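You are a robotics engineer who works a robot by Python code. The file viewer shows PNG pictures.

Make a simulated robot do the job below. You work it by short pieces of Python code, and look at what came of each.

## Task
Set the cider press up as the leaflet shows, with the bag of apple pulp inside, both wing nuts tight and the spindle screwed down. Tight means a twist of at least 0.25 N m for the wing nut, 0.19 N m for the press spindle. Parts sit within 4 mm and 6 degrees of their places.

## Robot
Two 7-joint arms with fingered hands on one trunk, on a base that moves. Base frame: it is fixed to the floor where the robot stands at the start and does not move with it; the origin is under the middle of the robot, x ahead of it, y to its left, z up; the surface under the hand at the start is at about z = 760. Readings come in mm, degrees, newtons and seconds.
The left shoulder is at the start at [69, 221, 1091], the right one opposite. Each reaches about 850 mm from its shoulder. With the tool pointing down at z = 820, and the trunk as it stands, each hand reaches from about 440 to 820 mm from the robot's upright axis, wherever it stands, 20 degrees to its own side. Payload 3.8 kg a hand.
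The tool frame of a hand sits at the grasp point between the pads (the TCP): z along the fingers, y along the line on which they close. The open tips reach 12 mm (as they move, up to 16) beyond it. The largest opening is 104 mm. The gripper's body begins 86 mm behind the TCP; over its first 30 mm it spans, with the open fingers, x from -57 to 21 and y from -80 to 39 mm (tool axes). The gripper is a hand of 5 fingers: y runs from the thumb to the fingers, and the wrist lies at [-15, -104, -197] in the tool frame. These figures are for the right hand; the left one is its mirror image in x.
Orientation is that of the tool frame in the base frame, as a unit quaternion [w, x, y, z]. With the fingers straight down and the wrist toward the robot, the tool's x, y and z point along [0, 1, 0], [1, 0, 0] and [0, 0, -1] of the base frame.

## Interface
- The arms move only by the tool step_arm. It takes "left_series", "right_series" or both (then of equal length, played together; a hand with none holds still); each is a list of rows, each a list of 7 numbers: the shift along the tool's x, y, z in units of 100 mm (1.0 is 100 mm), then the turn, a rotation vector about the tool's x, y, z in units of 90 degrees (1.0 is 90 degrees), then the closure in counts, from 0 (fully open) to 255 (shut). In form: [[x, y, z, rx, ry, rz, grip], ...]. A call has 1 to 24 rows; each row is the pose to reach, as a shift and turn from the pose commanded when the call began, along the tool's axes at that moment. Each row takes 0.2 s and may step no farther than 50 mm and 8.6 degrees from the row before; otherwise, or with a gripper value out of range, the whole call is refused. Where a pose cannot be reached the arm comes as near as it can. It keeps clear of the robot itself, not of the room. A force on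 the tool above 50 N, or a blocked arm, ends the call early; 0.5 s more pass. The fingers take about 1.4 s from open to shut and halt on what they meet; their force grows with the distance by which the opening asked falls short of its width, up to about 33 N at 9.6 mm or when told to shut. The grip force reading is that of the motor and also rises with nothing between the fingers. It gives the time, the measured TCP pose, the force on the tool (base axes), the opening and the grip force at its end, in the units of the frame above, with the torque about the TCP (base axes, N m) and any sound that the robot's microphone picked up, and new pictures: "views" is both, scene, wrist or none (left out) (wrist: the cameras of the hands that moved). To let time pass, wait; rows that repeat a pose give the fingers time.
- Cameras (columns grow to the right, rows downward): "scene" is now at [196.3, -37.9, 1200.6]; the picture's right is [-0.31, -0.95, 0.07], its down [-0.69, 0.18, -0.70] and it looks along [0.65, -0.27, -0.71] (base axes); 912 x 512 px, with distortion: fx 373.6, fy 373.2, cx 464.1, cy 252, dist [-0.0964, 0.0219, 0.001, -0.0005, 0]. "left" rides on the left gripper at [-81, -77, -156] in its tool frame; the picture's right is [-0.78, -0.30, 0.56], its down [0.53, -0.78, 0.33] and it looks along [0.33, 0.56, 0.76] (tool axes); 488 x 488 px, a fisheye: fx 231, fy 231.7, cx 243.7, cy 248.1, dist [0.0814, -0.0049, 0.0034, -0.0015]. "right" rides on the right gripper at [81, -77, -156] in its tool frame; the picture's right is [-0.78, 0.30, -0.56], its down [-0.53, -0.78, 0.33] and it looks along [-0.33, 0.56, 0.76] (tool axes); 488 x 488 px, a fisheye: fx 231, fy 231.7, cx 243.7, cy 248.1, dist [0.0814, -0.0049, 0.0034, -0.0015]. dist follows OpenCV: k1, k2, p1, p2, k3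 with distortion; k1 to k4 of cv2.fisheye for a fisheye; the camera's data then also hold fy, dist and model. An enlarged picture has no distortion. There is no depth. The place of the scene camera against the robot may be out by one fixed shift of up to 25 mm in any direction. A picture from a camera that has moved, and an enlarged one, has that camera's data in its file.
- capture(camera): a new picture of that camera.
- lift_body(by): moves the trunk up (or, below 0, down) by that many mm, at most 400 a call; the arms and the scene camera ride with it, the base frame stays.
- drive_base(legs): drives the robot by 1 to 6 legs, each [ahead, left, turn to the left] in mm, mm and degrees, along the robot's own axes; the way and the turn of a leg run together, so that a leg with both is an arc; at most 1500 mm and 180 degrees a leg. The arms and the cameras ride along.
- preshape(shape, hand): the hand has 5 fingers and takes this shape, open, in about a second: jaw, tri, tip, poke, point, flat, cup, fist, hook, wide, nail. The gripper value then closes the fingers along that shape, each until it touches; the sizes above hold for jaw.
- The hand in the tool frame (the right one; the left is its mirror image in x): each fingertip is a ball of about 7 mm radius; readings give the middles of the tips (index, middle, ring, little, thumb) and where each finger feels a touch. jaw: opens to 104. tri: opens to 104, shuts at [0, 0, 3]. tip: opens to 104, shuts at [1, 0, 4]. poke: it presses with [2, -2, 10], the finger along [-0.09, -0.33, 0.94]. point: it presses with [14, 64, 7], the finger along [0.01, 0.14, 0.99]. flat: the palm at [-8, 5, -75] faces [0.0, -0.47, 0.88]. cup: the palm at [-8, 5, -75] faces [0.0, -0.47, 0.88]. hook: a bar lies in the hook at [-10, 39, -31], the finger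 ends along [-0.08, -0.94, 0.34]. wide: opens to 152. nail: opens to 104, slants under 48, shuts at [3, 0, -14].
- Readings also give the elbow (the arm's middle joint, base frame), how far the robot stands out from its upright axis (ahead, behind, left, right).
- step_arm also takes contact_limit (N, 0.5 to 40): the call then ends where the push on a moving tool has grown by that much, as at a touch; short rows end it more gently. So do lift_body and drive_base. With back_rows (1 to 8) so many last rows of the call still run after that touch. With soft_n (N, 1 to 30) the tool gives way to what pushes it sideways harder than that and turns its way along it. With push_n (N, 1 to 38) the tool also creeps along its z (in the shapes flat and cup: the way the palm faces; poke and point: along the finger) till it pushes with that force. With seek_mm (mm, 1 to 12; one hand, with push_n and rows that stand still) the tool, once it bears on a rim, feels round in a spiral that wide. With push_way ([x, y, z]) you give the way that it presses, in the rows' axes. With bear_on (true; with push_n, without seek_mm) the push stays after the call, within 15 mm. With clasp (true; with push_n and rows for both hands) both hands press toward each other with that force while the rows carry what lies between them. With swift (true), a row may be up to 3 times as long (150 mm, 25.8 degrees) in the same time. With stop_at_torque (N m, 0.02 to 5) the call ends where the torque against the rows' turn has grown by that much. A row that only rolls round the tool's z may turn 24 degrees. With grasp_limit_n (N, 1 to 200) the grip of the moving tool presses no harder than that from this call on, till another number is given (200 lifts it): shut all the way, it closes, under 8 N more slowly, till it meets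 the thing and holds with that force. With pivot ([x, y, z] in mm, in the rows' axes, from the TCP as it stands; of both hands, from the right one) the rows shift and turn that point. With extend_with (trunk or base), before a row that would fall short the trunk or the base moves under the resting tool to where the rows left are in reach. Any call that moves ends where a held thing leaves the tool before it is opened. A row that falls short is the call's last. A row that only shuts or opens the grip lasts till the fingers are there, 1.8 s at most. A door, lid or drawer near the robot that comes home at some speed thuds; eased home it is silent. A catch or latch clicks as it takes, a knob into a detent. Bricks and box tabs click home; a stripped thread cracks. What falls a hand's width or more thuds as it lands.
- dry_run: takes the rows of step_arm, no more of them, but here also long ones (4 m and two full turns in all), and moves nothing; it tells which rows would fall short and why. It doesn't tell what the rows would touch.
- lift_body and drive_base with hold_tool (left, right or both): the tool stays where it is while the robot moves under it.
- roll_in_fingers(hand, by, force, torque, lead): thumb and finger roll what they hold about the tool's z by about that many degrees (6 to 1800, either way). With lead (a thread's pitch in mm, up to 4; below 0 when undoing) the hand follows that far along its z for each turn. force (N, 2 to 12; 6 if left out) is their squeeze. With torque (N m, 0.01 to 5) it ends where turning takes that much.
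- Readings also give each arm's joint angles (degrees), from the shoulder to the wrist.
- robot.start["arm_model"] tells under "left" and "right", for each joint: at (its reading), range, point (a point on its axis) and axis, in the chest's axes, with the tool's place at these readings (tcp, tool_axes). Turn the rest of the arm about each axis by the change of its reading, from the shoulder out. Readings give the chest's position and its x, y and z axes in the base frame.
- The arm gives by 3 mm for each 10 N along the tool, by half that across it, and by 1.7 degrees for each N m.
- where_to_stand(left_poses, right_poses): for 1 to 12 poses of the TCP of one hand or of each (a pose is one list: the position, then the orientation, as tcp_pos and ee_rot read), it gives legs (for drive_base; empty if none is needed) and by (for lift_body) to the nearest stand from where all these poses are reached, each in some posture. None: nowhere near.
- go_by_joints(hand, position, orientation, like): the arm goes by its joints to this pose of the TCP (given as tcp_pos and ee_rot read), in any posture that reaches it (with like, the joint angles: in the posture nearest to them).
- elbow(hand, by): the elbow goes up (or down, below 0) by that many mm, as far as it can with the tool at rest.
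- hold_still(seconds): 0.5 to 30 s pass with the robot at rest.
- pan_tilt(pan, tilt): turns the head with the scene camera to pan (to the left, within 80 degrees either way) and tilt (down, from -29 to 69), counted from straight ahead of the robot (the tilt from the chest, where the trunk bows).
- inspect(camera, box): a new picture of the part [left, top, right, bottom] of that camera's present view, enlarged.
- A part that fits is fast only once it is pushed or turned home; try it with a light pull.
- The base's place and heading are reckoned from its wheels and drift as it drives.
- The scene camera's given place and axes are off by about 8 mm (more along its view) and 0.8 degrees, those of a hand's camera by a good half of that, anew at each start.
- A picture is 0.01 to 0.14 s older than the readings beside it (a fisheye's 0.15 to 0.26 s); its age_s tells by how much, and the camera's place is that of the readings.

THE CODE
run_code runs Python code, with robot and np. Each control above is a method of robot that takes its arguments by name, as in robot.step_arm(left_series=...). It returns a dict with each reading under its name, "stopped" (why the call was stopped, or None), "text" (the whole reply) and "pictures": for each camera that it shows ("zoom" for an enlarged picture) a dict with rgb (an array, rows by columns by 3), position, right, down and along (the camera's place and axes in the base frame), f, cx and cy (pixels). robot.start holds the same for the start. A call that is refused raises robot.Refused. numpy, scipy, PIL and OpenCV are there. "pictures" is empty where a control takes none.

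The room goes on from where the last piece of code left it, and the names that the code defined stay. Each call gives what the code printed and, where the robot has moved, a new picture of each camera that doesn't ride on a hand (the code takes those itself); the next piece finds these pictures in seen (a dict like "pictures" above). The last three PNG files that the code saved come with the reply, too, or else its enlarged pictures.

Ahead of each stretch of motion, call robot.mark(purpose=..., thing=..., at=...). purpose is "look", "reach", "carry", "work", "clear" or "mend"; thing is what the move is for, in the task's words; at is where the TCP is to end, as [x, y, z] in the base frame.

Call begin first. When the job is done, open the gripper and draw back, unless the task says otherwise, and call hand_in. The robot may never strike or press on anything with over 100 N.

Request:
begin()

```text
The code runs in /workdir/runs/start0.
time_s: 0.0
left_tcp_pos: [528.6, 15.6, 1060.7]
left_ee_rot: [0.0, 0.707, 0.707, 0.0]
left_force: [-0.3, -0.2, 0.5]
left_ft_torque: [-0.03, 0.0, -0.01]
left_opening: 103.4
left_grip_force: 0.1
left_shape: jaw
left_fingertips: [[-6.8, 59.2, 4.0], [10.9, 59.2, 3.8], [27.4, 60.2, 0.2], [43.5, 56.8, -18.4], [0.0, -58.7, 1.6]]
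left_joint angles: [90.6, 15.7, -49.1, 101.9, 44.7, -115.2, 58.1]
left_elbow: [355.0, 278.5, 1050.0]
right_tcp_pos: [384.1, -357.0, 1041.4]
right_ee_rot: [0.0, 0.707, 0.707, 0.0]
right_force: [0.1, -0.1, 0.0]
right_ft_torque: [-0.01, 0.01, 0.02]
right_opening: 103.4
right_grip_force: 0.1
right_shape: jaw
right_fingertips: [[7.1, 57.7, 2.7], [-10.8, 58.5, 3.9], [-28.1, 59.5, 0.2], [-43.1, 57.0, -19.3], [0.5, -58.8, 2.0]]
right_joint angles: [60.3, 126.6, -28.8, 134.1, 109.4, -56.4, 25.1]
right_elbow: [-34.9, -459.7, 1218.9]
trunk travel left (down, up): [-175.0, 281.0]
robot x, y, heading: [2.5, 2.1, 0.0]
stands out: [606.0, 316.0, 348.0, 541.0]
chest position: [30.4, -0.2, 1099.4]
chest axes: [[0.9785, 0.0, -0.2061], [0.0, 1.0, 0.0001], [0.2061, -0.0001, 0.9785]]
head pan, tilt: [-18.7, 34.0]
at 0 s; pictures: scene
```

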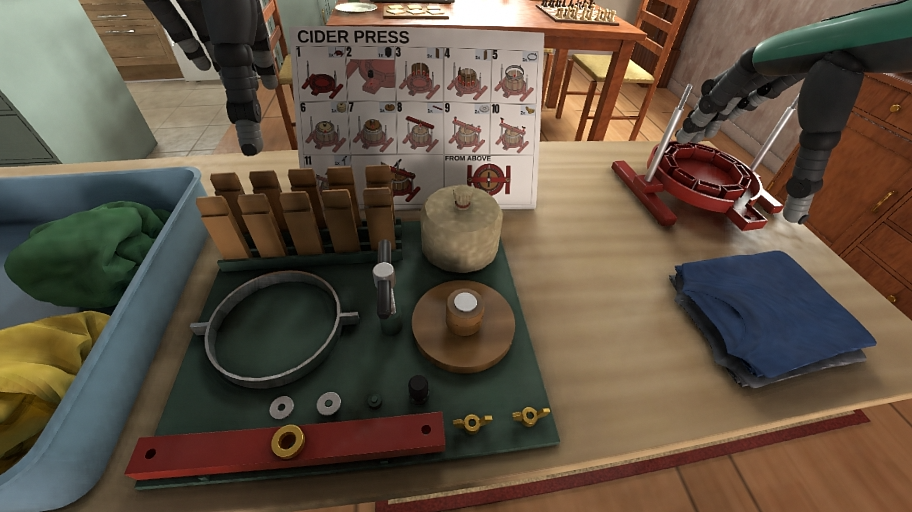

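```python
from PIL import Image
import os
print(robot.start.keys())
print(robot.start['arm_model'])
def save(p,name):
    Image.fromarray(p['rgb']).save(name)
for i,b in enumerate([[290,20,420,105],[415,20,550,105],[290,95,420,165]]):
    r=robot.inspect(camera='scene',box=b)
    p=r['pictures']['zoom']; print(p['rgb'].shape, {k:v for k,v in p.items() if k!='rgb'})
    save(p,f'z{i}.png')
```

```text
dict_keys(['stopped', 'text', 'time_s', 'left_tcp_pos', 'left_ee_rot', 'left_force', 'left_ft_torque', 'left_opening', 'left_grip_force', 'left_shape', 'left_fingertips', 'left_joint angles', 'left_elbow', 'right_tcp_pos', 'right_ee_rot', 'right_force', 'right_ft_torque', 'right_opening', 'right_grip_force', 'right_shape', 'right_fingertips', 'right_joint angles', 'right_elbow', 'trunk travel left (down, up)', 'robot x, y, heading', 'stands out', 'chest position', 'chest axes', 'head pan, tilt', 'pictures', 'arm_model'])
{'left': {'at': [90.65, 15.74, -49.13, 101.89, 44.65, -115.17, 58.07], 'range': [[-66.0, 170.0], [-23.0, 147.0], [-147.0, 147.0], [2.0, 144.0], [-164.0, 164.0], [-115.0, 115.0], [-172.0, 172.0]], 'point': [[39.7, 152.2, 0.2], [39.7, 221.2, 0.2], [124.0, 245.0, 1.2], [326.6, 278.9, 22.9], [355.1, 201.7, 94.4], [354.0, 30.4, 237.2], [395.4, 30.4, 201.0]], 'axis': [[0.0, -1.0, 0.0001], [-0.0115, 0.0001, 0.9999], [-0.9624, -0.2713, -0.0111], [0.1863, -0.6299, -0.754], [0.005, 0.768, -0.6404], [-0.558, -0.5293, -0.6391], [-0.7532, -0.0003, 0.6578]], 'slides': [False, False, False, False, False, False, False], 'tcp': [496.8, 15.5, 65.7], 'tool_axes': [[-0.0006, 1.0, -0.0001], [0.9786, 0.0006, 0.2056], [0.2056, 0.0, -0.9786]]}, 'right': {'at': [60.34, 126.62, -28.81, 134.12, 109.43, -56.35, 25.08], 'range': [[-66.0, 170.0], [-23.0, 147.0], [-147.0, 147.0], [2.0, 144.0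], [-164.0, 164.0], [-115.0, 115.0], [-172.0, 172.0]], 'point': [[39.7, -152.0, 0.2], [39.7, -221.0, 0.2], [-5.7, -291.3, 26.1], [-88.9, -463.9, 103.3], [11.8, -449.8, 142.7], [215.5, -371.2, 188.2], [256.9, -371.2, 152.0]], 'axis': [[0.0, -1.0, 0.0001], [-0.4946, -0.0001, -0.8691], [-0.5184, -0.8026, 0.2951], [-0.3729, 0.5227, 0.7666], [0.9133, 0.3525, 0.2039], [0.2783, -0.9059, 0.3192], [0.7535, -0.0001, -0.6574]], 'slides': [False, False, False, False, False, False, False], 'tcp': [358.3, -356.2, 16.7], 'tool_axes': [[0.0003, 1.0, 0.0002], [0.9785, -0.0003, 0.2061], [0.2061, 0.0001, -0.9785]]}}
(514, 912, 3) {'position': array([ 196.3,  -37.9, 1200.6]), 'right': array([-0.3131, -0.9474,  0.0659]), 'down': array([-0.6893,  0.1789, -0.7021]), 'along': array([ 0.6534, -0.2652, -0.7091]), 'f': 1988.6, 'cx': 1065.6, 'cy': 1311.0, 'age_s': 0.103}
(514, 912, 3) {'position': array([ 196.3,  -37.9, 1200.6]), 'right': array([-0.3131, -0.9474,  0.0659]), 'down': array([-0.6893,  0.1789, -0.7021]), 'along': array([ 0.6534, -0.2652, -0.7091]), 'f': 2058.8, 'cx': 349.0, 'cy': 1338.1, 'age_s': 0.103}
(514, 912, 3) {'position': array([ 196.3,  -37.9, 1200.6]), 'right': array([-0.3131, -0.9474,  0.0659]), 'down': array([-0.6893,  0.1789, -0.7021]), 'along': array([ 0.6534, -0.2652, -0.7091]), 'f': 2497.6, 'cx': 1208.5, 'cy': 1096.3, 'age_s': 0.103}
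at 0 s; pictures: z0.png, z1.png, z2.png
```

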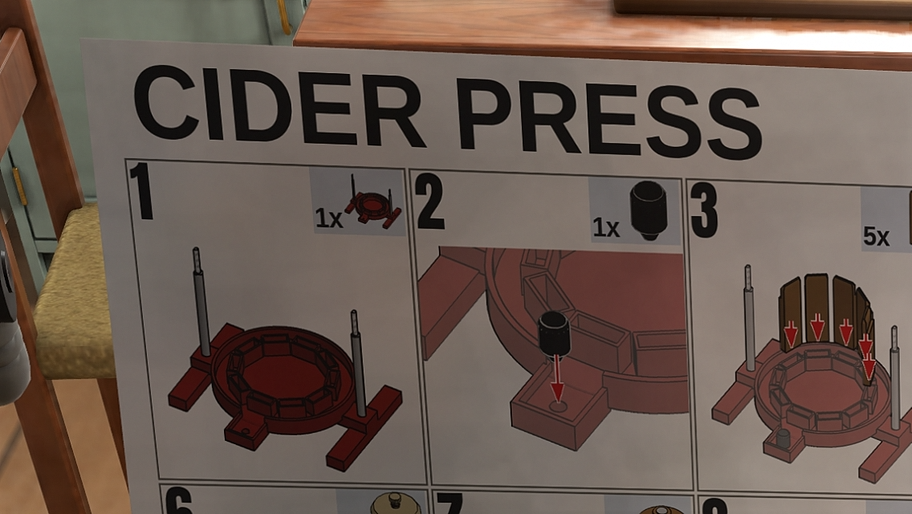

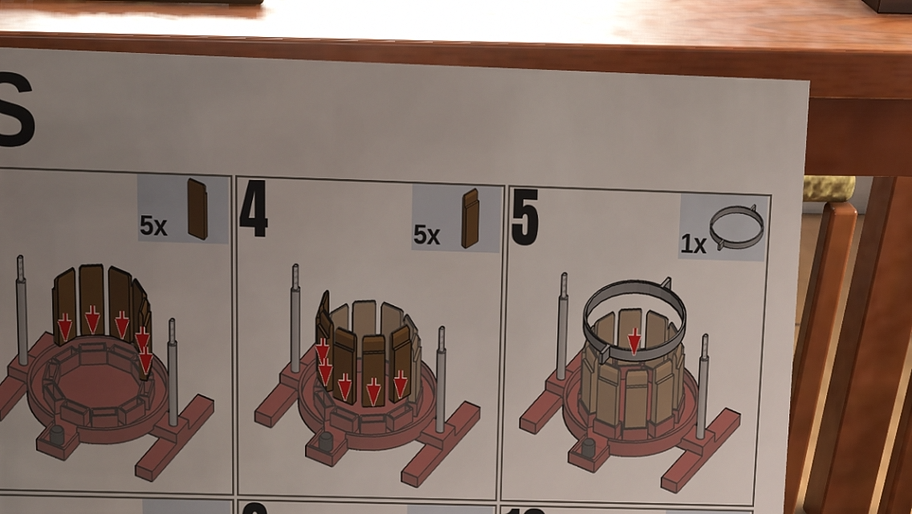

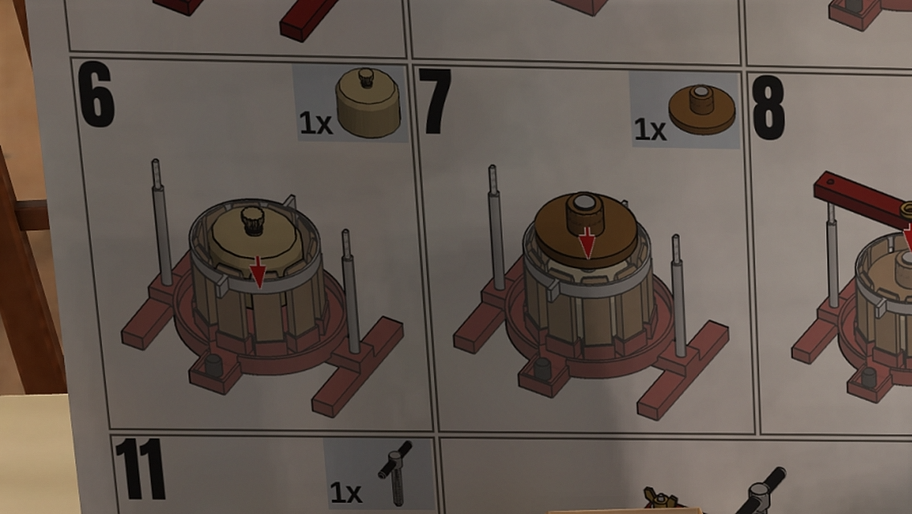

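```python
def zoom(b,name='z.png',cam='scene'):
    r=robot.inspect(camera=cam,box=b)
    p=r['pictures']['zoom']; save(p,name); return p
for i,b in enumerate([[385,95,545,165],[290,145,430,215],[420,145,545,215]]):
    zoom(b,f'z{i}.png')
```

```text
at 0 s; pictures: z0.png, z1.png, z2.png
```

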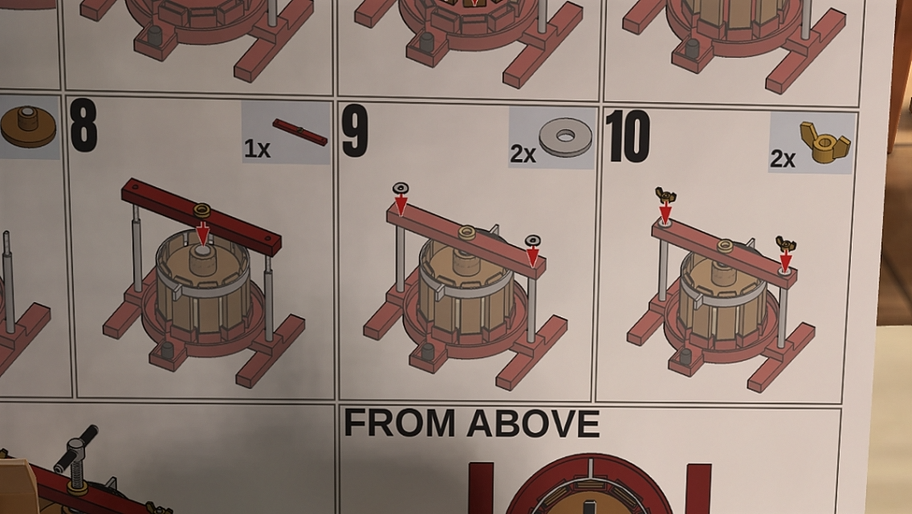

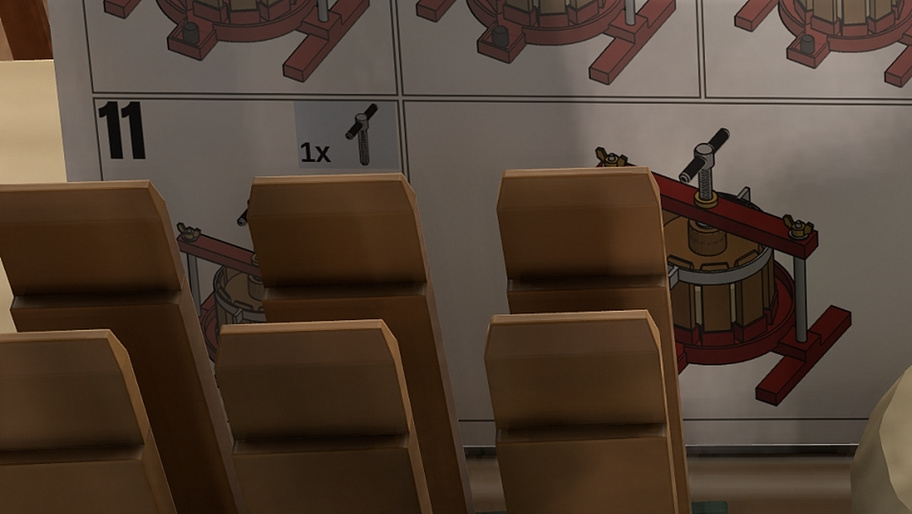

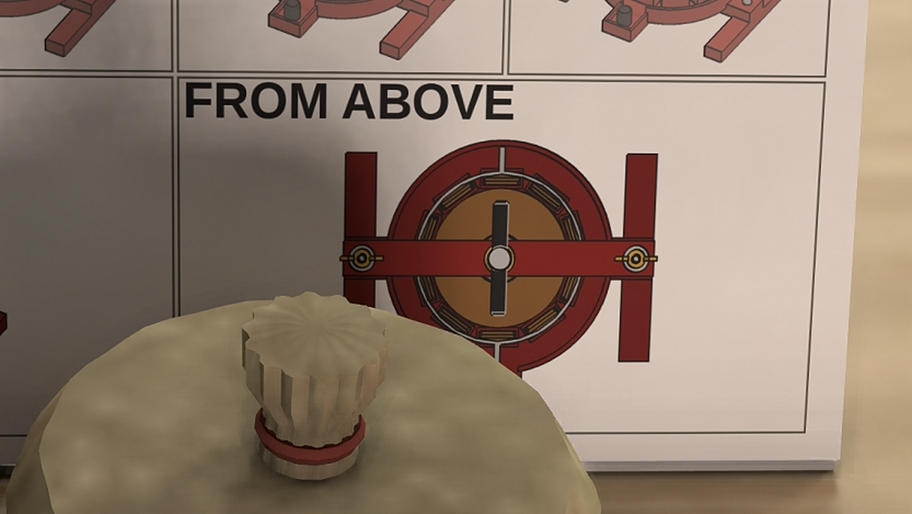

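```python
for i,b in enumerate([[180,150,420,290],[600,70,830,240],[330,170,560,390]]):
    zoom(b,f'z{i}.png')
```

```text
at 0 s; pictures: z0.png, z1.png, z2.png
```

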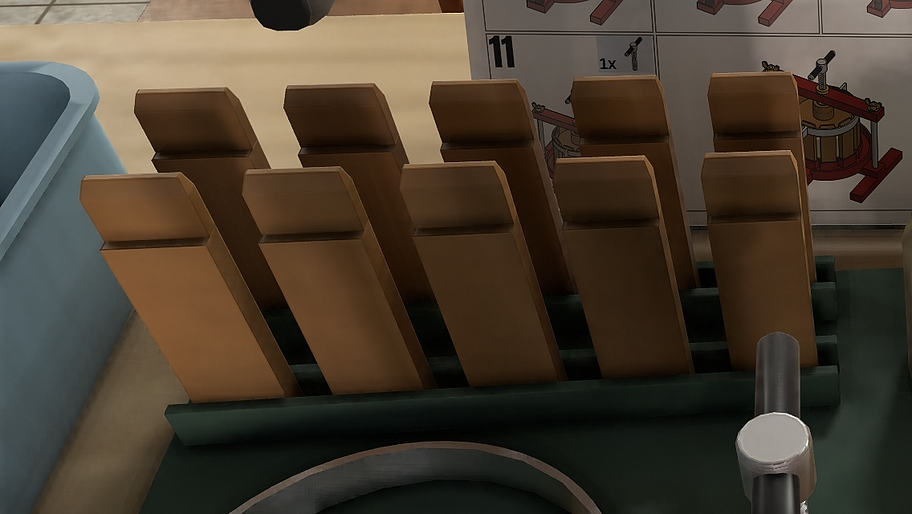

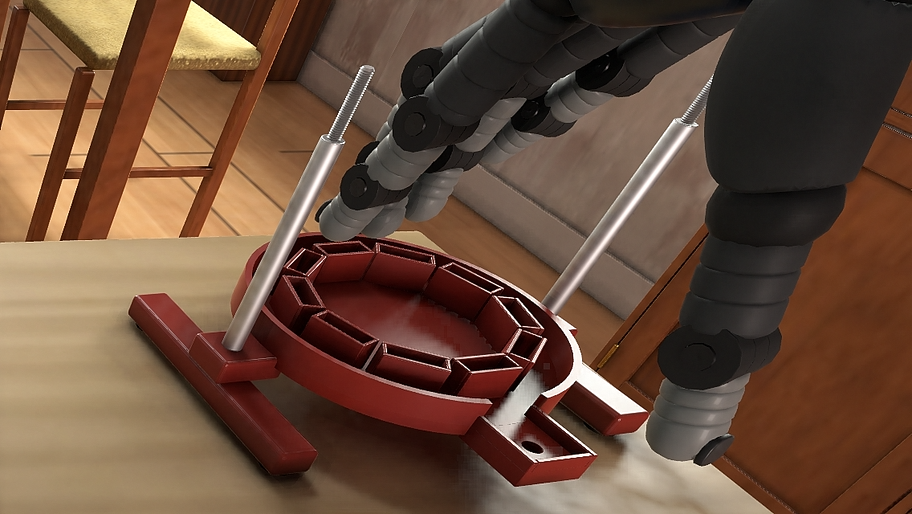

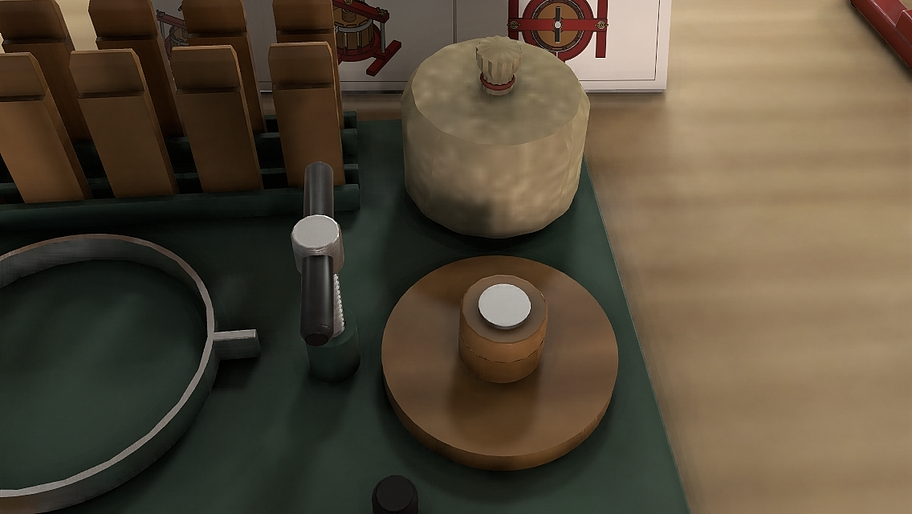

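```python
for i,b in enumerate([[250,360,450,470],[390,360,570,460],[110,380,340,500]]):
    zoom(b,f'z{i}.png')
```

```text
at 0 s; pictures: z0.png, z1.png, z2.png
```

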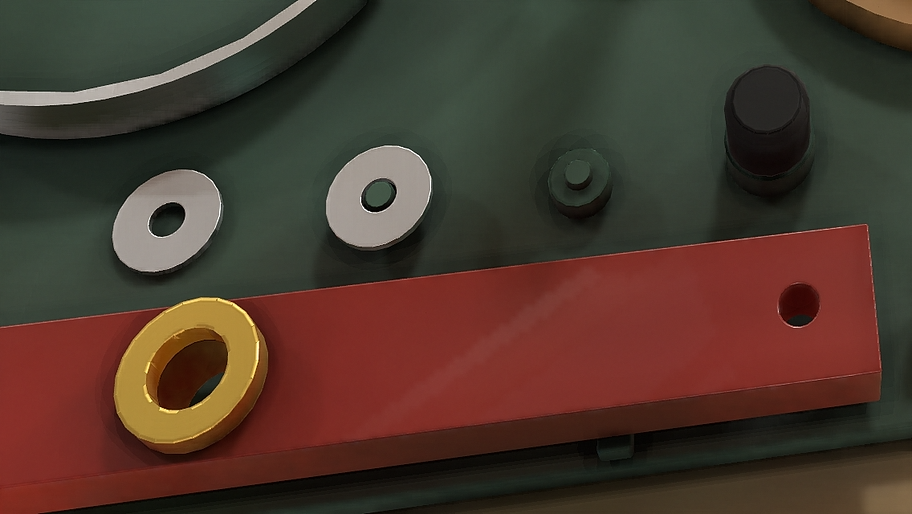

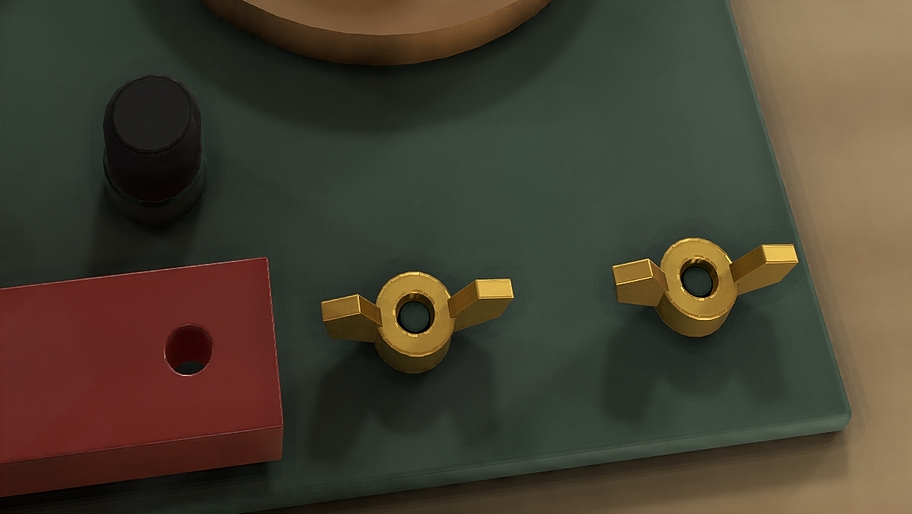

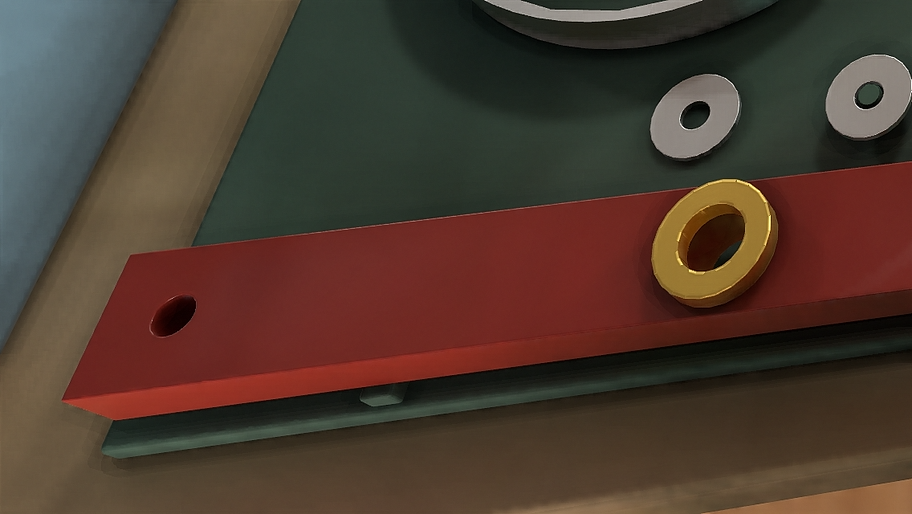

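```python
for i,b in enumerate([[395,45,450,100],[442,45,497,100],[490,48,545,103]]):
    zoom(b,f'z{i}.png')
```

```text
at 0 s; pictures: z0.png, z1.png, z2.png
```

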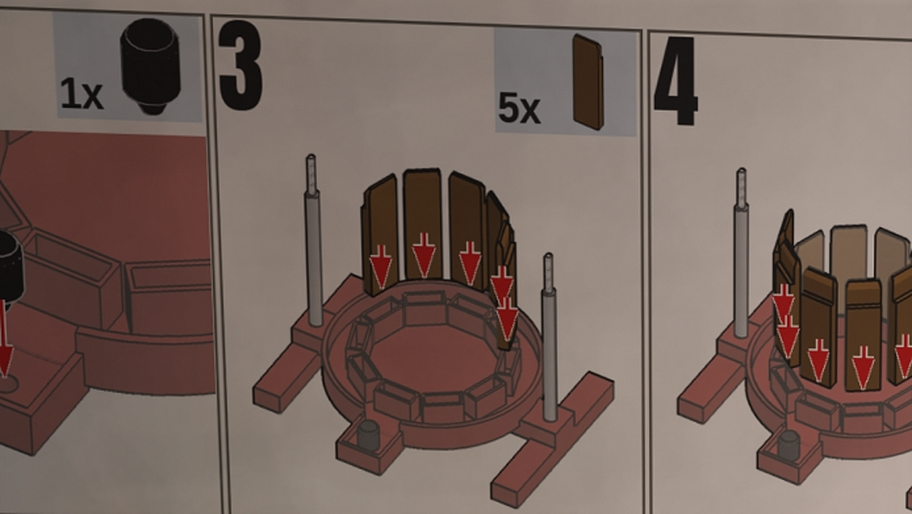

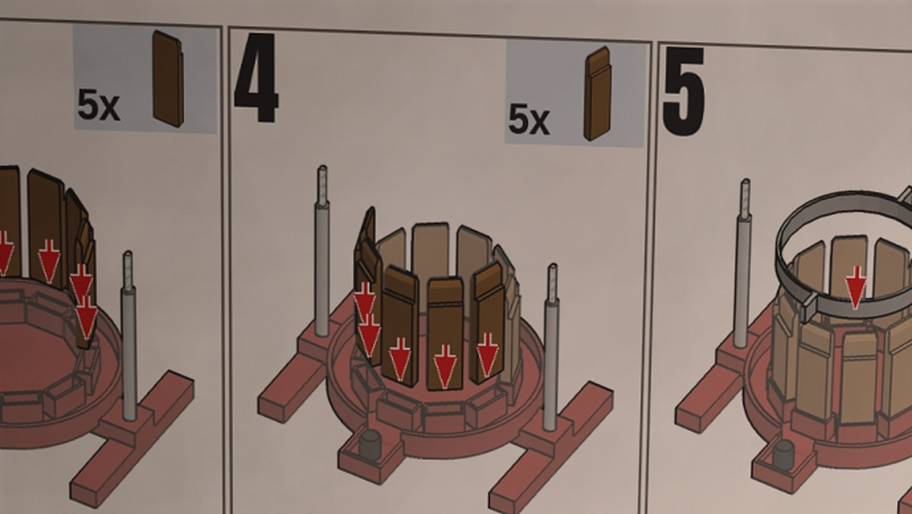

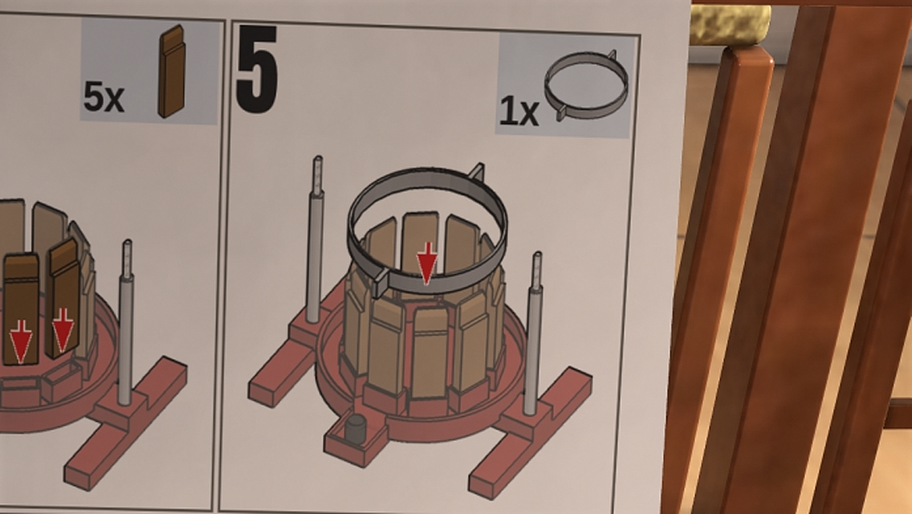

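```python
import cv2
from scipy.spatial.transform import Rotation as Rot
np.set_printoptions(precision=2,suppress=True,linewidth=160)
def ray(p,uv):
    uv=np.array(uv,float).reshape(-1,1,2)
    K=np.array([[p['f'],0,p['cx']],[0,p.get('fy',p['f']),p['cy']],[0,0,1.]])
    if 'dist' in p and p['dist'] is not None:
        d=np.array(p['dist'],float)
        if len(d)==4: n=cv2.fisheye.undistortPoints(uv,K,d)
        else: n=cv2.undistortPointsIter(uv,K,d,None,None,(3,100,1e-9))
        n=n.reshape(-1,2)
    else:
        n=(uv.reshape(-1,2)-[p['cx'],p['cy']])/[K[0,0],K[1,1]]
    v=n[:,:1]*np.array(p['right'])+n[:,1:]*np.array(p['down'])+np.array(p['along'])
    return v/np.linalg.norm(v,axis=1,keepdims=True)
def onz(p,uv,z):
    v=ray(p,uv); o=np.array(p['position'],float)
    r=o+v*((z-o[2])/v[:,2:3])
    return r[0] if len(r)==1 else r
def proj(p,X):
    X=np.array(X,float).reshape(-1,3)-np.array(p['position'])
    M=np.array([p['right'],p['down'],p['along']],float)
    c=X@M.T
    K=np.array([[p['f'],0,p['cx']],[0,p.get('fy',p['f']),p['cy']],[0,0,1.]])
    if 'dist' in p and p['dist'] is not None:
        d=np.array(p['dist'],float)
        if len(d)==4:
            r=np.hypot(c[:,0],c[:,1]); th=np.arctan2(r,c[:,2]); td=th*(1+d[0]*th**2+d[1]*th**4+d[2]*th**6+d[3]*th**8)
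            n=c[:,:2]*(td/np.maximum(r,1e-9))[:,None]
            return n*[K[0,0],K[1,1]]+K[:2,2]
        return cv2.projectPoints(c,np.zeros(3),np.zeros(3),K,d)[0].reshape(-1,2)
    return c[:,:2]/c[:,2:]*[K[0,0],K[1,1]]+K[:2,2]
S0=robot.start['pictures']['scene']
print({k:v for k,v in S0.items() if k!='rgb'})
for n,uv,z in [('mat fl',(135,488),760),('mat fr',(559,444),760),('mat br',(502,222),760),('wing1',(472,424),775),('wing2',(531,415),775),('washer1',(282,407),766),('washer2',(329,403),775),('peg',(374,400),775),('plug',(418,382),795),
   ('beam l',(150,454),790),('beam r',(426,429),790),('hoop l',(195,328),780),('hoop r',(356,317),780),('plate',(465,301),810),('bag',(462,190),865),('spindle',(384,269),860),
   ('stave f1',(208,197),860),('stave f5',(378,189),860),('stave b1',(223,174),860),('stave b5',(378,166),860),
   ('base foot l1',(615,170),760),('base foot l2',(672,225),760),('base c',(705,172),790),('spout',(750,217),785),('table edge',(560,475),760),('table edge',(900,400),760),('table back',(580,143),760),('cloth',(675,266),770),('cloth',(778,251),770)]:
    print(n,onz(S0,uv,z))
for c in ['left','right']:
    r=robot.capture(camera=c); p=r['pictures'][c]; save(p,c+'.png'); print({k:v for k,v in p.items() if k!='rgb'})
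```

```text
{'position': array([ 196.3,  -37.9, 1200.6]), 'right': array([-0.31, -0.95,  0.07]), 'down': array([-0.69,  0.18, -0.7 ]), 'along': array([ 0.65, -0.27, -0.71]), 'f': 373.6, 'cx': 464.1, 'cy': 252.0, 'fy': 373.2, 'dist': array([-0.1 ,  0.02,  0.  , -0.  ,  0.  ]), 'model': 'radial', 'age_s': 0.103}
mat fl [363.56 233.32 760.  ]
mat fr [ 281.56 -211.27  760.  ]
mat br [ 658.22 -294.35  760.  ]
wing1 [ 328.73 -120.64  775.  ]
wing2 [ 318.06 -189.09  775.  ]
washer1 [410.44  83.19 766.  ]
washer2 [396.97  28.9  775.  ]
peg [386.84 -21.02 775.  ]
plug [385.27 -73.15 795.  ]
beam l [381.96 207.44 790.  ]
beam r [333.22 -68.99 790.  ]
hoop l [540.23 189.34 780.  ]
hoop r [504.26 -16.58 780.  ]
plate [ 470.28 -156.84  810.  ]
bag [ 632.49 -201.99  865.  ]
spindle [507.11 -61.82 860.  ]
stave f1 [714.27 165.63 860.  ]
stave f5 [671.25 -80.47 860.  ]
stave b1 [772.74 151.76 860.  ]
stave b5 [734.88 -90.3  860.  ]
base foot l1 [ 767.1  -623.29  760.  ]
base foot l2 [ 570.43 -623.8   760.  ]
base c [ 680.05 -803.48  790.  ]
spout [ 528.89 -784.04  785.  ]
table edge [ 251.67 -197.05  760.  ]
table edge [ 168.6  -709.56  760.  ]
table back [ 894.68 -606.01  760.  ]
cloth [ 470.68 -538.06  770.  ]
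cloth [ 445.53 -781.08  770.  ]
{'position': array([ 451.6,  -65. , 1216.2]), 'right': array([-0.3 , -0.78, -0.56]), 'down': array([-0.78,  0.54, -0.33]), 'along': array([ 0.56,  0.33, -0.76]), 'f': 231.0, 'cx': 243.7, 'cy': 248.1, 'fy': 231.7, 'dist': array([ 0.08, -0.  ,  0.  , -0.  ]), 'model': 'fisheye', 'age_s': 0.194}
{'position': array([ 306.8, -274.5, 1197.3]), 'right': array([ 0.3 , -0.78,  0.56]), 'down': array([-0.78, -0.53, -0.33]), 'along': array([ 0.56, -0.33, -0.76]), 'f': 231.0, 'cx': 243.7, 'cy': 248.1, 'fy': 231.7, 'dist': array([ 0.08, -0.  ,  0.  , -0.  ]), 'model': 'fisheye', 'age_s': 0.202}
at 0 s; pictures: left.png, right.png
```

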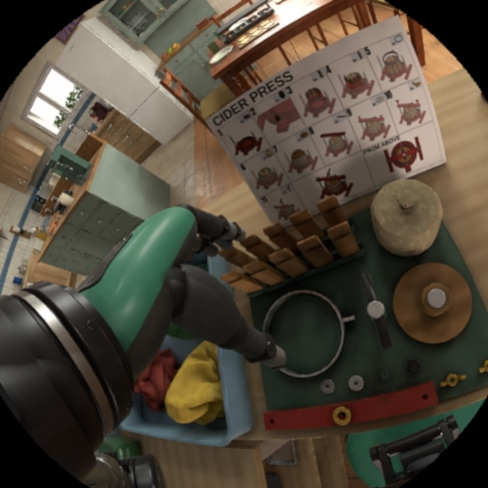

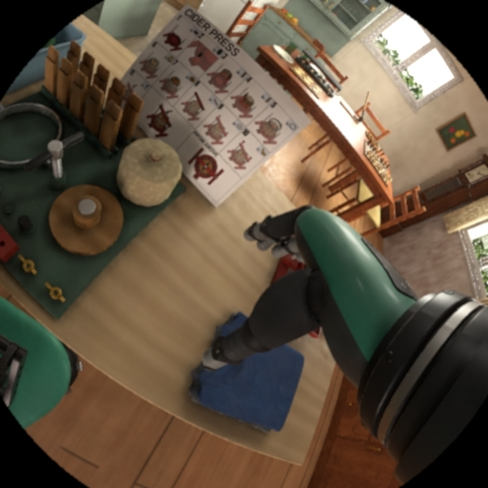

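```python
import time
print(robot.start['text'])
AM=robot.start['arm_model']
def q2R(q): return Rot.from_quat([q[1],q[2],q[3],q[0]]).as_matrix()
def R2q(R):
    q=Rot.from_matrix(R).as_quat(); return [float(q[3]),float(q[0]),float(q[1]),float(q[2])]
def rotm(a,t):
    a=np.array(a,float);a=a/np.linalg.norm(a);K=np.array([[0,-a[2],a[1]],[a[2],0,-a[0]],[-a[1],a[0],0]])
    return np.eye(3)+np.sin(t)*K+(1-np.cos(t))*K@K
def fk(h,q,full=False):
    m=AM[h];R=np.eye(3);t=np.zeros(3);P=[];A=[]
    for i in range(7):
        a=np.array(m['axis'][i]);p=np.array(m['point'][i])
        P.append(R@p+t);A.append(R@a)
        Ri=rotm(a,np.radians(q[i]-m['at'][i]))
        t=R@(p-Ri@p)+t;R=R@Ri
    pos=R@np.array(m['tcp'])+t;Rt=R@np.array(m['tool_axes']).T
    return (pos,Rt,np.array(P),np.array(A)) if full else (pos,Rt)
for h in ['left','right']:
    print(h,fk(h,[0]*7,True))
print([m for m in dir(robot) if not m.startswith('_')])
print(os.cpu_count())
```

```text
time_s: 0.0
left_tcp_pos: [528.6, 15.6, 1060.7]
left_ee_rot: [0.0, 0.707, 0.707, 0.0]
left_force: [-0.3, -0.2, 0.5]
left_ft_torque: [-0.03, 0.0, -0.01]
left_opening: 103.4
left_grip_force: 0.1
left_shape: jaw
left_fingertips: [[-6.8, 59.2, 4.0], [10.9, 59.2, 3.8], [27.4, 60.2, 0.2], [43.5, 56.8, -18.4], [0.0, -58.7, 1.6]]
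left_joint angles: [90.6, 15.7, -49.1, 101.9, 44.7, -115.2, 58.1]
left_elbow: [355.0, 278.5, 1050.0]
right_tcp_pos: [384.1, -357.0, 1041.4]
right_ee_rot: [0.0, 0.707, 0.707, 0.0]
right_force: [0.1, -0.1, 0.0]
right_ft_torque: [-0.01, 0.01, 0.02]
right_opening: 103.4
right_grip_force: 0.1
right_shape: jaw
right_fingertips: [[7.1, 57.7, 2.7], [-10.8, 58.5, 3.9], [-28.1, 59.5, 0.2], [-43.1, 57.0, -19.3], [0.5, -58.8, 2.0]]
right_joint angles: [60.3, 126.6, -28.8, 134.1, 109.4, -56.4, 25.1]
right_elbow: [-34.9, -459.7, 1218.9]
trunk travel left (down, up): [-175.0, 281.0]
robot x, y, heading: [2.5, 2.1, 0.0]
stands out: [606.0, 316.0, 348.0, 541.0]
chest position: [30.4, -0.2, 1099.4]
chest axes: [[0.9785, 0.0, -0.2061], [0.0, 1.0, 0.0001], [0.2061, -0.0001, 0.9785]]
head pan, tilt: [-18.7, 34.0]
left (array([   4.78,  206.19, -840.17]), array([[-0. ,  0.8, -0.6],
       [ 1. ,  0. ,  0. ],
       [ 0. , -0.6, -0.8]]), array([[  39.7 ,  152.2 ,    0.2 ],
       [  39.71,  221.2 ,    0.19],
       [  39.75,  221.23,  -87.41],
       [  69.41,  221.2 , -291.83],
       [  39.9 ,  221.16, -396.77],
       [  39.92,  221.15, -619.79],
       [  39.94,  221.11, -674.78]]), array([[ 0., -1.,  0.],
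       [ 1.,  0.,  0.],
       [-0.,  0.,  1.],
       [ 0., -1.,  0.],
       [-0.,  0.,  1.],
       [ 0., -1., -0.],
       [-0., -0.,  1.]]))
right (array([   4.76, -206.06, -840.21]), array([[-0. ,  0.8, -0.6],
       [ 1. ,  0. , -0. ],
       [-0. , -0.6, -0.8]]), array([[  39.7 , -152.  ,    0.2 ],
       [  39.69, -221.  ,    0.2 ],
       [  39.77, -221.02,  -87.4 ],
       [  69.42, -221.02, -291.83],
       [  39.93, -221.05, -396.82],
       [  40.03, -221.08, -619.85],
       [  40.  , -221.05, -674.84]]), array([[ 0., -1.,  0.],
       [-1., -0., -0.],
       [ 0., -0., -1.],
       [-0., -1.,  0.],
       [ 0., -0., -1.],
       [ 0., -1.,  0.],
       [ 0., -0., -1.]]))
['Refused', 'start']
2
at 0 s; pictures: none, as the robot has not moved
```

```python
import pickle
PICS={}
def Z(name,cam,box,show=True):
    r=robot.inspect(camera=cam,box=[float(b) for b in box])
    p=dict(r['pictures']['zoom']); p['cam']=cam
    p['state']={k:v for k,v in r.items() if k not in('pictures','text')}
    PICS[name]=p
    if show: save(p,name+'.png')
    return p
p=Z('L0a','left',[210,180,380,310]); print(p['rgb'].shape,{k:v for k,v in p.items() if k!='rgb'})
Z('L0b','left',[250,270,488,440])
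Z('R0a','right',[0,30,200,230]);
```

```text
(488, 488, 3) {'position': array([ 451.6,  -65. , 1216.2]), 'right': array([-0.3 , -0.78, -0.56]), 'down': array([-0.78,  0.54, -0.33]), 'along': array([ 0.56,  0.33, -0.76]), 'f': 599.4, 'cx': 89.6, 'cy': 253.2, 'age_s': 0.194, 'cam': 'left', 'state': {'stopped': None, '2.59 times; it has an f, cx and cy of its own': ''}}
at 0 s; pictures: L0a.png, L0b.png, R0a.png
```

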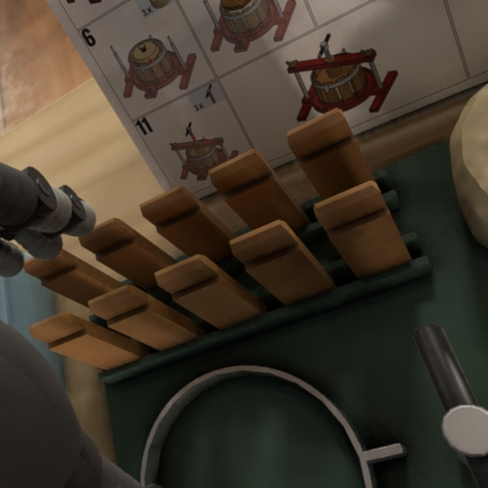

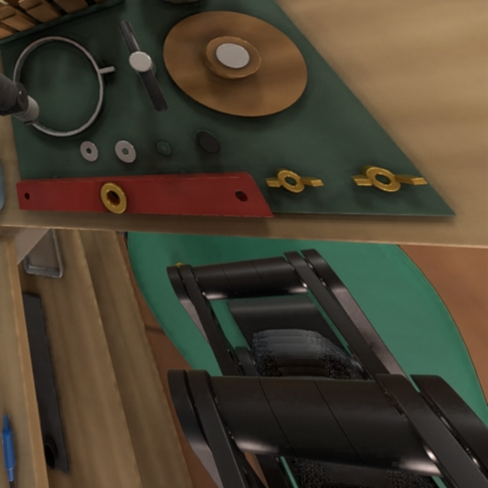

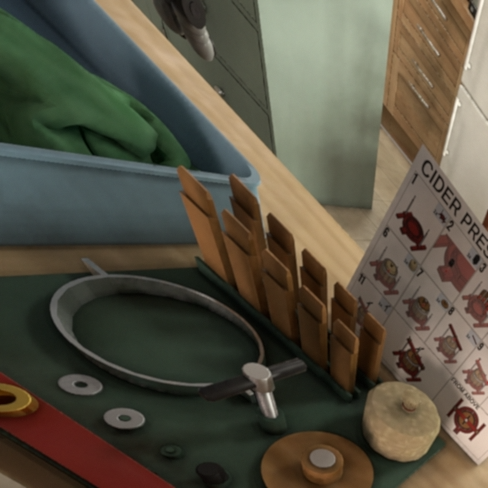

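```python
Z('L0c','left',[130,350,370,488])
Z('R0c','right',[0,280,240,488])
Z('R0d','right',[230,330,420,488])
L0=robot.capture(camera='left')['pictures']['left'];R0=robot.capture(camera='right')['pictures']['right']
def tri(obs):
    A=np.zeros((3,3));b=np.zeros(3);rs=[]
    for p,uv in obs:
        v=ray(p,uv)[0];o=np.array(p['position'],float);M=np.eye(3)-np.outer(v,v);A+=M;b+=M@o;rs.append((M,o))
    X=np.linalg.solve(A,b)
    return X,np.array([np.linalg.norm(M@(X-o)) for M,o in rs])
Lb,La,Ra=PICS['L0b'],PICS['L0a'],PICS['R0a']
for n,obs in dict(plate=[(Lb,(232,55)),(Ra,(322,458)),(S0,(465.5,301))],spindle=[(Lb,(140,62)),(Ra,(257,372)),(S0,(383.5,269))],w1=[(Lb,(89,151)),(Ra,(80,384)),(S0,(282,407))],w2=[(Lb,(125,151)),(Ra,(124,419)),(S0,(329,403))],
   nut=[(Lb,(114,197)),(Ra,(5,398)),(S0,(287,440))],
   wing1=[(Lb,(290,181)),(R0,(29,266)),(S0,(472,423))],wing2=[(Lb,(381,179)),(R0,(56,293)),(S0,(531,414))],matfr=[(Lb,(454,214)),(R0,(57,319)),(S0,(559,443))],
   st5=[(La,(345,193)),(Ra,(345,325)),(S0,(378,189))],st1=[(La,(50,320)),(Ra,(190,175)),(S0,(208,197))]).items():
    print(n,*tri(obs[:2]),*tri(obs))
```

```text
plate [ 462.38 -152.21  835.45] [0.07 0.07] [ 462.04 -152.23  828.22] [1.74 3.69 3.87]
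spindle [488.24 -65.37 890.29] [0.27 0.27] [489.51 -62.22 882.91] [3.07 2.93 3.38]
w1 [416.24  67.55 790.62] [1.2 1.2] [414.85  79.6  770.17] [6.18 6.85 6.55]
w2 [403.65  18.77 793.11] [1.22 1.22] [401.92  26.65 776.58] [5.29 5.73 5.65]
nut [367.22  52.94 820.74] [0.5 0.5] [363.32  65.66 800.59] [6.75 7.41 7.25]
wing1 [ 340.28 -121.61  788.98] [0.98 0.98] [ 336.06 -120.61  775.96] [2.16 6.73 6.29]
wing2 [ 328.91 -183.1   789.39] [1.24 1.24] [ 324.47 -185.02  780.12] [0.69 6.73 7.29]
matfr [ 296.52 -204.99  781.22] [0.09 0.09] [ 289.65 -207.24  766.69] [2.86 8.02 8.58]
st5 [609.92 -81.03 914.75] [0.12 0.12] [614.78 -77.78 905.25] [3.68 3.93 4.64]
st1 [636.08 105.54 925.28] [2.15 2.15] [656.79 133.21 899.55] [11.85  5.72  9.16]
at 0 s; pictures: L0c.png, R0c.png, R0d.png
```

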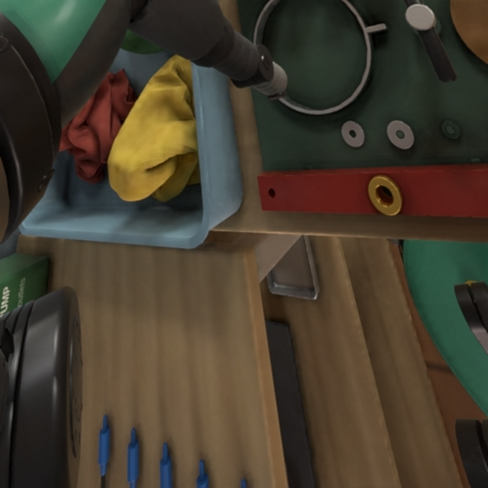

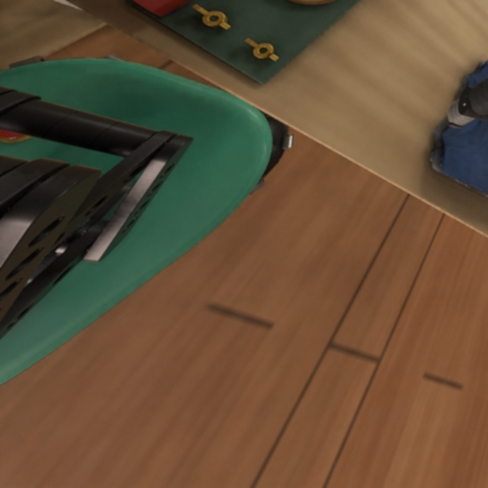

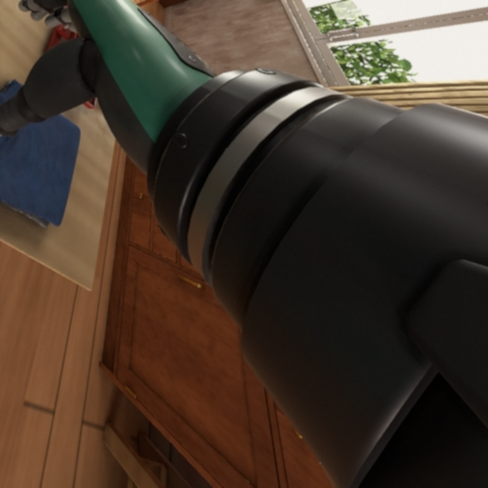

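```python
Ra_c=PICS['L0c']
for uv in [(252,245),(285,488),(208,232),(403,240)]:
    print(uv,onz(Ra_c,uv,760),onz(Ra_c,uv,720))
for uv in [(403,240),(420,330),(488,418)]: print('base',onz(Ra_c,uv,200))
for uv in [(285,135),(240,100),(110,60),(260,185),(0,380)]: print('base',onz(PICS['R0c'],uv,200))
print('corner',onz(PICS['R0d'],(90,288),760),onz(PICS['R0d'],(103,367),0),onz(PICS['R0d'],(135,402),0))
robot.mark(purpose='look',thing='cider press base',at=[384,-357,1041])
r=robot.pan_tilt(pan=-62,tilt=42)
S1=r['pictures']['scene']; print(r['text'])
```

```text
(252, 245) [339.03 264.58 760.  ] [329.16 293.47 720.  ]
(285, 488) [161.45 298.19 760.  ] [136.01 330.03 720.  ]
(208, 232) [361.99 333.11 760.  ] [354.13 368.02 720.  ]
(403, 240) [317.11  74.55 760.  ] [305.31  86.79 720.  ]
base [152.01 245.85 200.  ]
base [ 15.   295.51 200.  ]
base [-98.09 239.79 200.  ]
base [ 183.71 -246.62  200.  ]
base [228.15 -94.46 200.  ]
base [221.65 178.26 200.  ]
base [  68.1  -268.87  200.  ]
base [-240.33 -101.91  200.  ]
corner [ 172.07 -826.9   760.  ] [ -324.75 -1930.53     0.  ] [ -434.35 -2202.42     0.  ]
time_s: 1.5
left_tcp_pos: [528.6, 15.6, 1060.7]
left_ee_rot: [0.0, 0.707, 0.707, 0.0]
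left_force: [1.1, 0.7, -0.4]
left_ft_torque: [-0.01, 0.03, -0.04]
left_opening: 103.4
left_grip_force: 0.1
left_shape: jaw
left_fingertips: [[-6.8, 59.2, 4.0], [10.9, 59.2, 3.8], [27.4, 60.2, 0.2], [43.5, 56.8, -18.4], [0.0, -58.7, 1.6]]
left_joint angles: [90.6, 15.7, -49.1, 101.9, 44.7, -115.2, 58.1]
left_elbow: [355.0, 278.5, 1050.0]
right_tcp_pos: [384.1, -357.0, 1041.4]
right_ee_rot: [0.0, 0.707, 0.707, 0.0]
right_force: [0.1, 0.3, 0.0]
right_ft_torque: [0.0, 0.0, -0.02]
right_opening: 103.4
right_grip_force: 0.0
right_shape: jaw
right_fingertips: [[7.1, 57.7, 2.7], [-10.8, 58.5, 3.9], [-28.1, 59.5, 0.2], [-43.1, 57.0, -19.3], [0.5, -58.8, 2.0]]
right_joint angles: [60.3, 126.6, -28.8, 134.1, 109.4, -56.4, 25.1]
right_elbow: [-34.9, -459.7, 1218.9]
trunk travel left (down, up): [-175.0, 281.0]
robot x, y, heading: [2.5, 2.1, 0.0]
stands out: [606.0, 316.0, 348.0, 541.0]
chest position: [30.4, -0.2, 1099.4]
chest axes: [[0.9785, 0.0, -0.2061], [0.0, 1.0, 0.0001], [0.2061, -0.0001, 0.9785]]
head pan, tilt: [-62.0, 41.9]
at 2 s; pictures: scene
```

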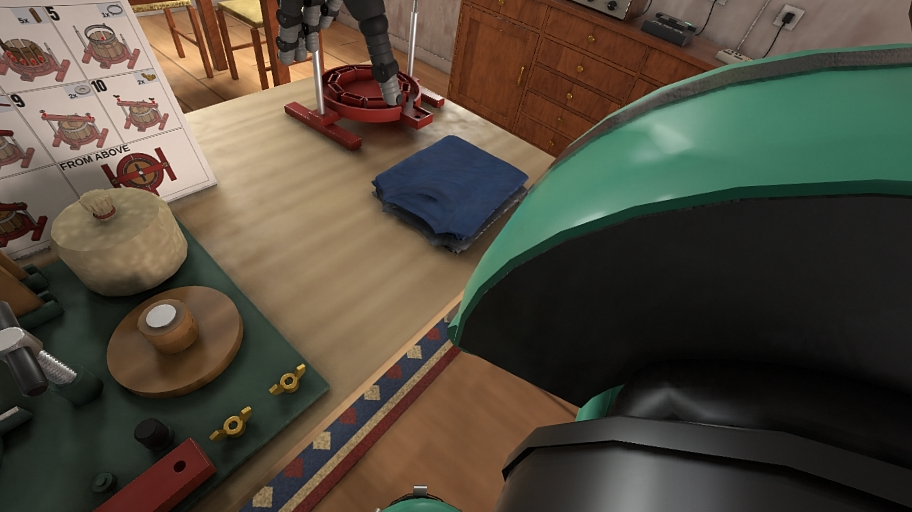

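```python
p=Z('S1a','scene',[275,0,465,160]); print({k:v for k,v in p.items() if k!='rgb'})
for n,uv,z in [('cloth',(373,182),775),('cloth',(375,205),762),('cloth',(435,247),762),('cloth',(457,252),762),('cloth',(528,178),775),('cloth',(452,136),775),('leaflet',(217,184),760),('matfr',(330,388),764),('tab',(186,114),760),('tab',(240,495),760),('tab',(460,300),760),('tab r',(447,97),760),('tab r',(553,156),760),('rug',(295,510),0),('rug',(455,352),0)]:
    print(n,onz(S1,uv,z))
```

```text
{'position': array([ 134.2,  -97.3, 1197.6]), 'right': array([-0.86, -0.47,  0.18]), 'down': array([-0.46,  0.59, -0.66]), 'along': array([ 0.2 , -0.66, -0.73]), 'f': 1082.0, 'cx': 747.0, 'cy': 782.2, 'age_s': 0.104, 'cam': 'scene', 'state': {'stopped': None, '2.90 times; it has an f, cx and cy of its own': ''}}
cloth [ 464.58 -525.13  775.  ]
cloth [ 433.12 -490.64  762.  ]
cloth [ 299.78 -471.54  762.  ]
cloth [ 266.1  -484.29  762.  ]
cloth [ 245.18 -740.77  775.  ]
cloth [ 438.79 -764.79  775.  ]
leaflet [ 671.19 -365.77  760.  ]
matfr [ 280.15 -207.42  764.  ]
tab [ 905.54 -469.47  760.  ]
tab [281.21 -78.51 760.  ]
tab [ 217.38 -407.08  760.  ]
tab r [ 557.94 -950.33  760.  ]
tab r [ 234.1  -891.43  760.  ]
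rug [393.6 -95.4   0. ]
rug [ 267.77 -737.91    0.  ]
at 2 s; pictures: S1a.png
```

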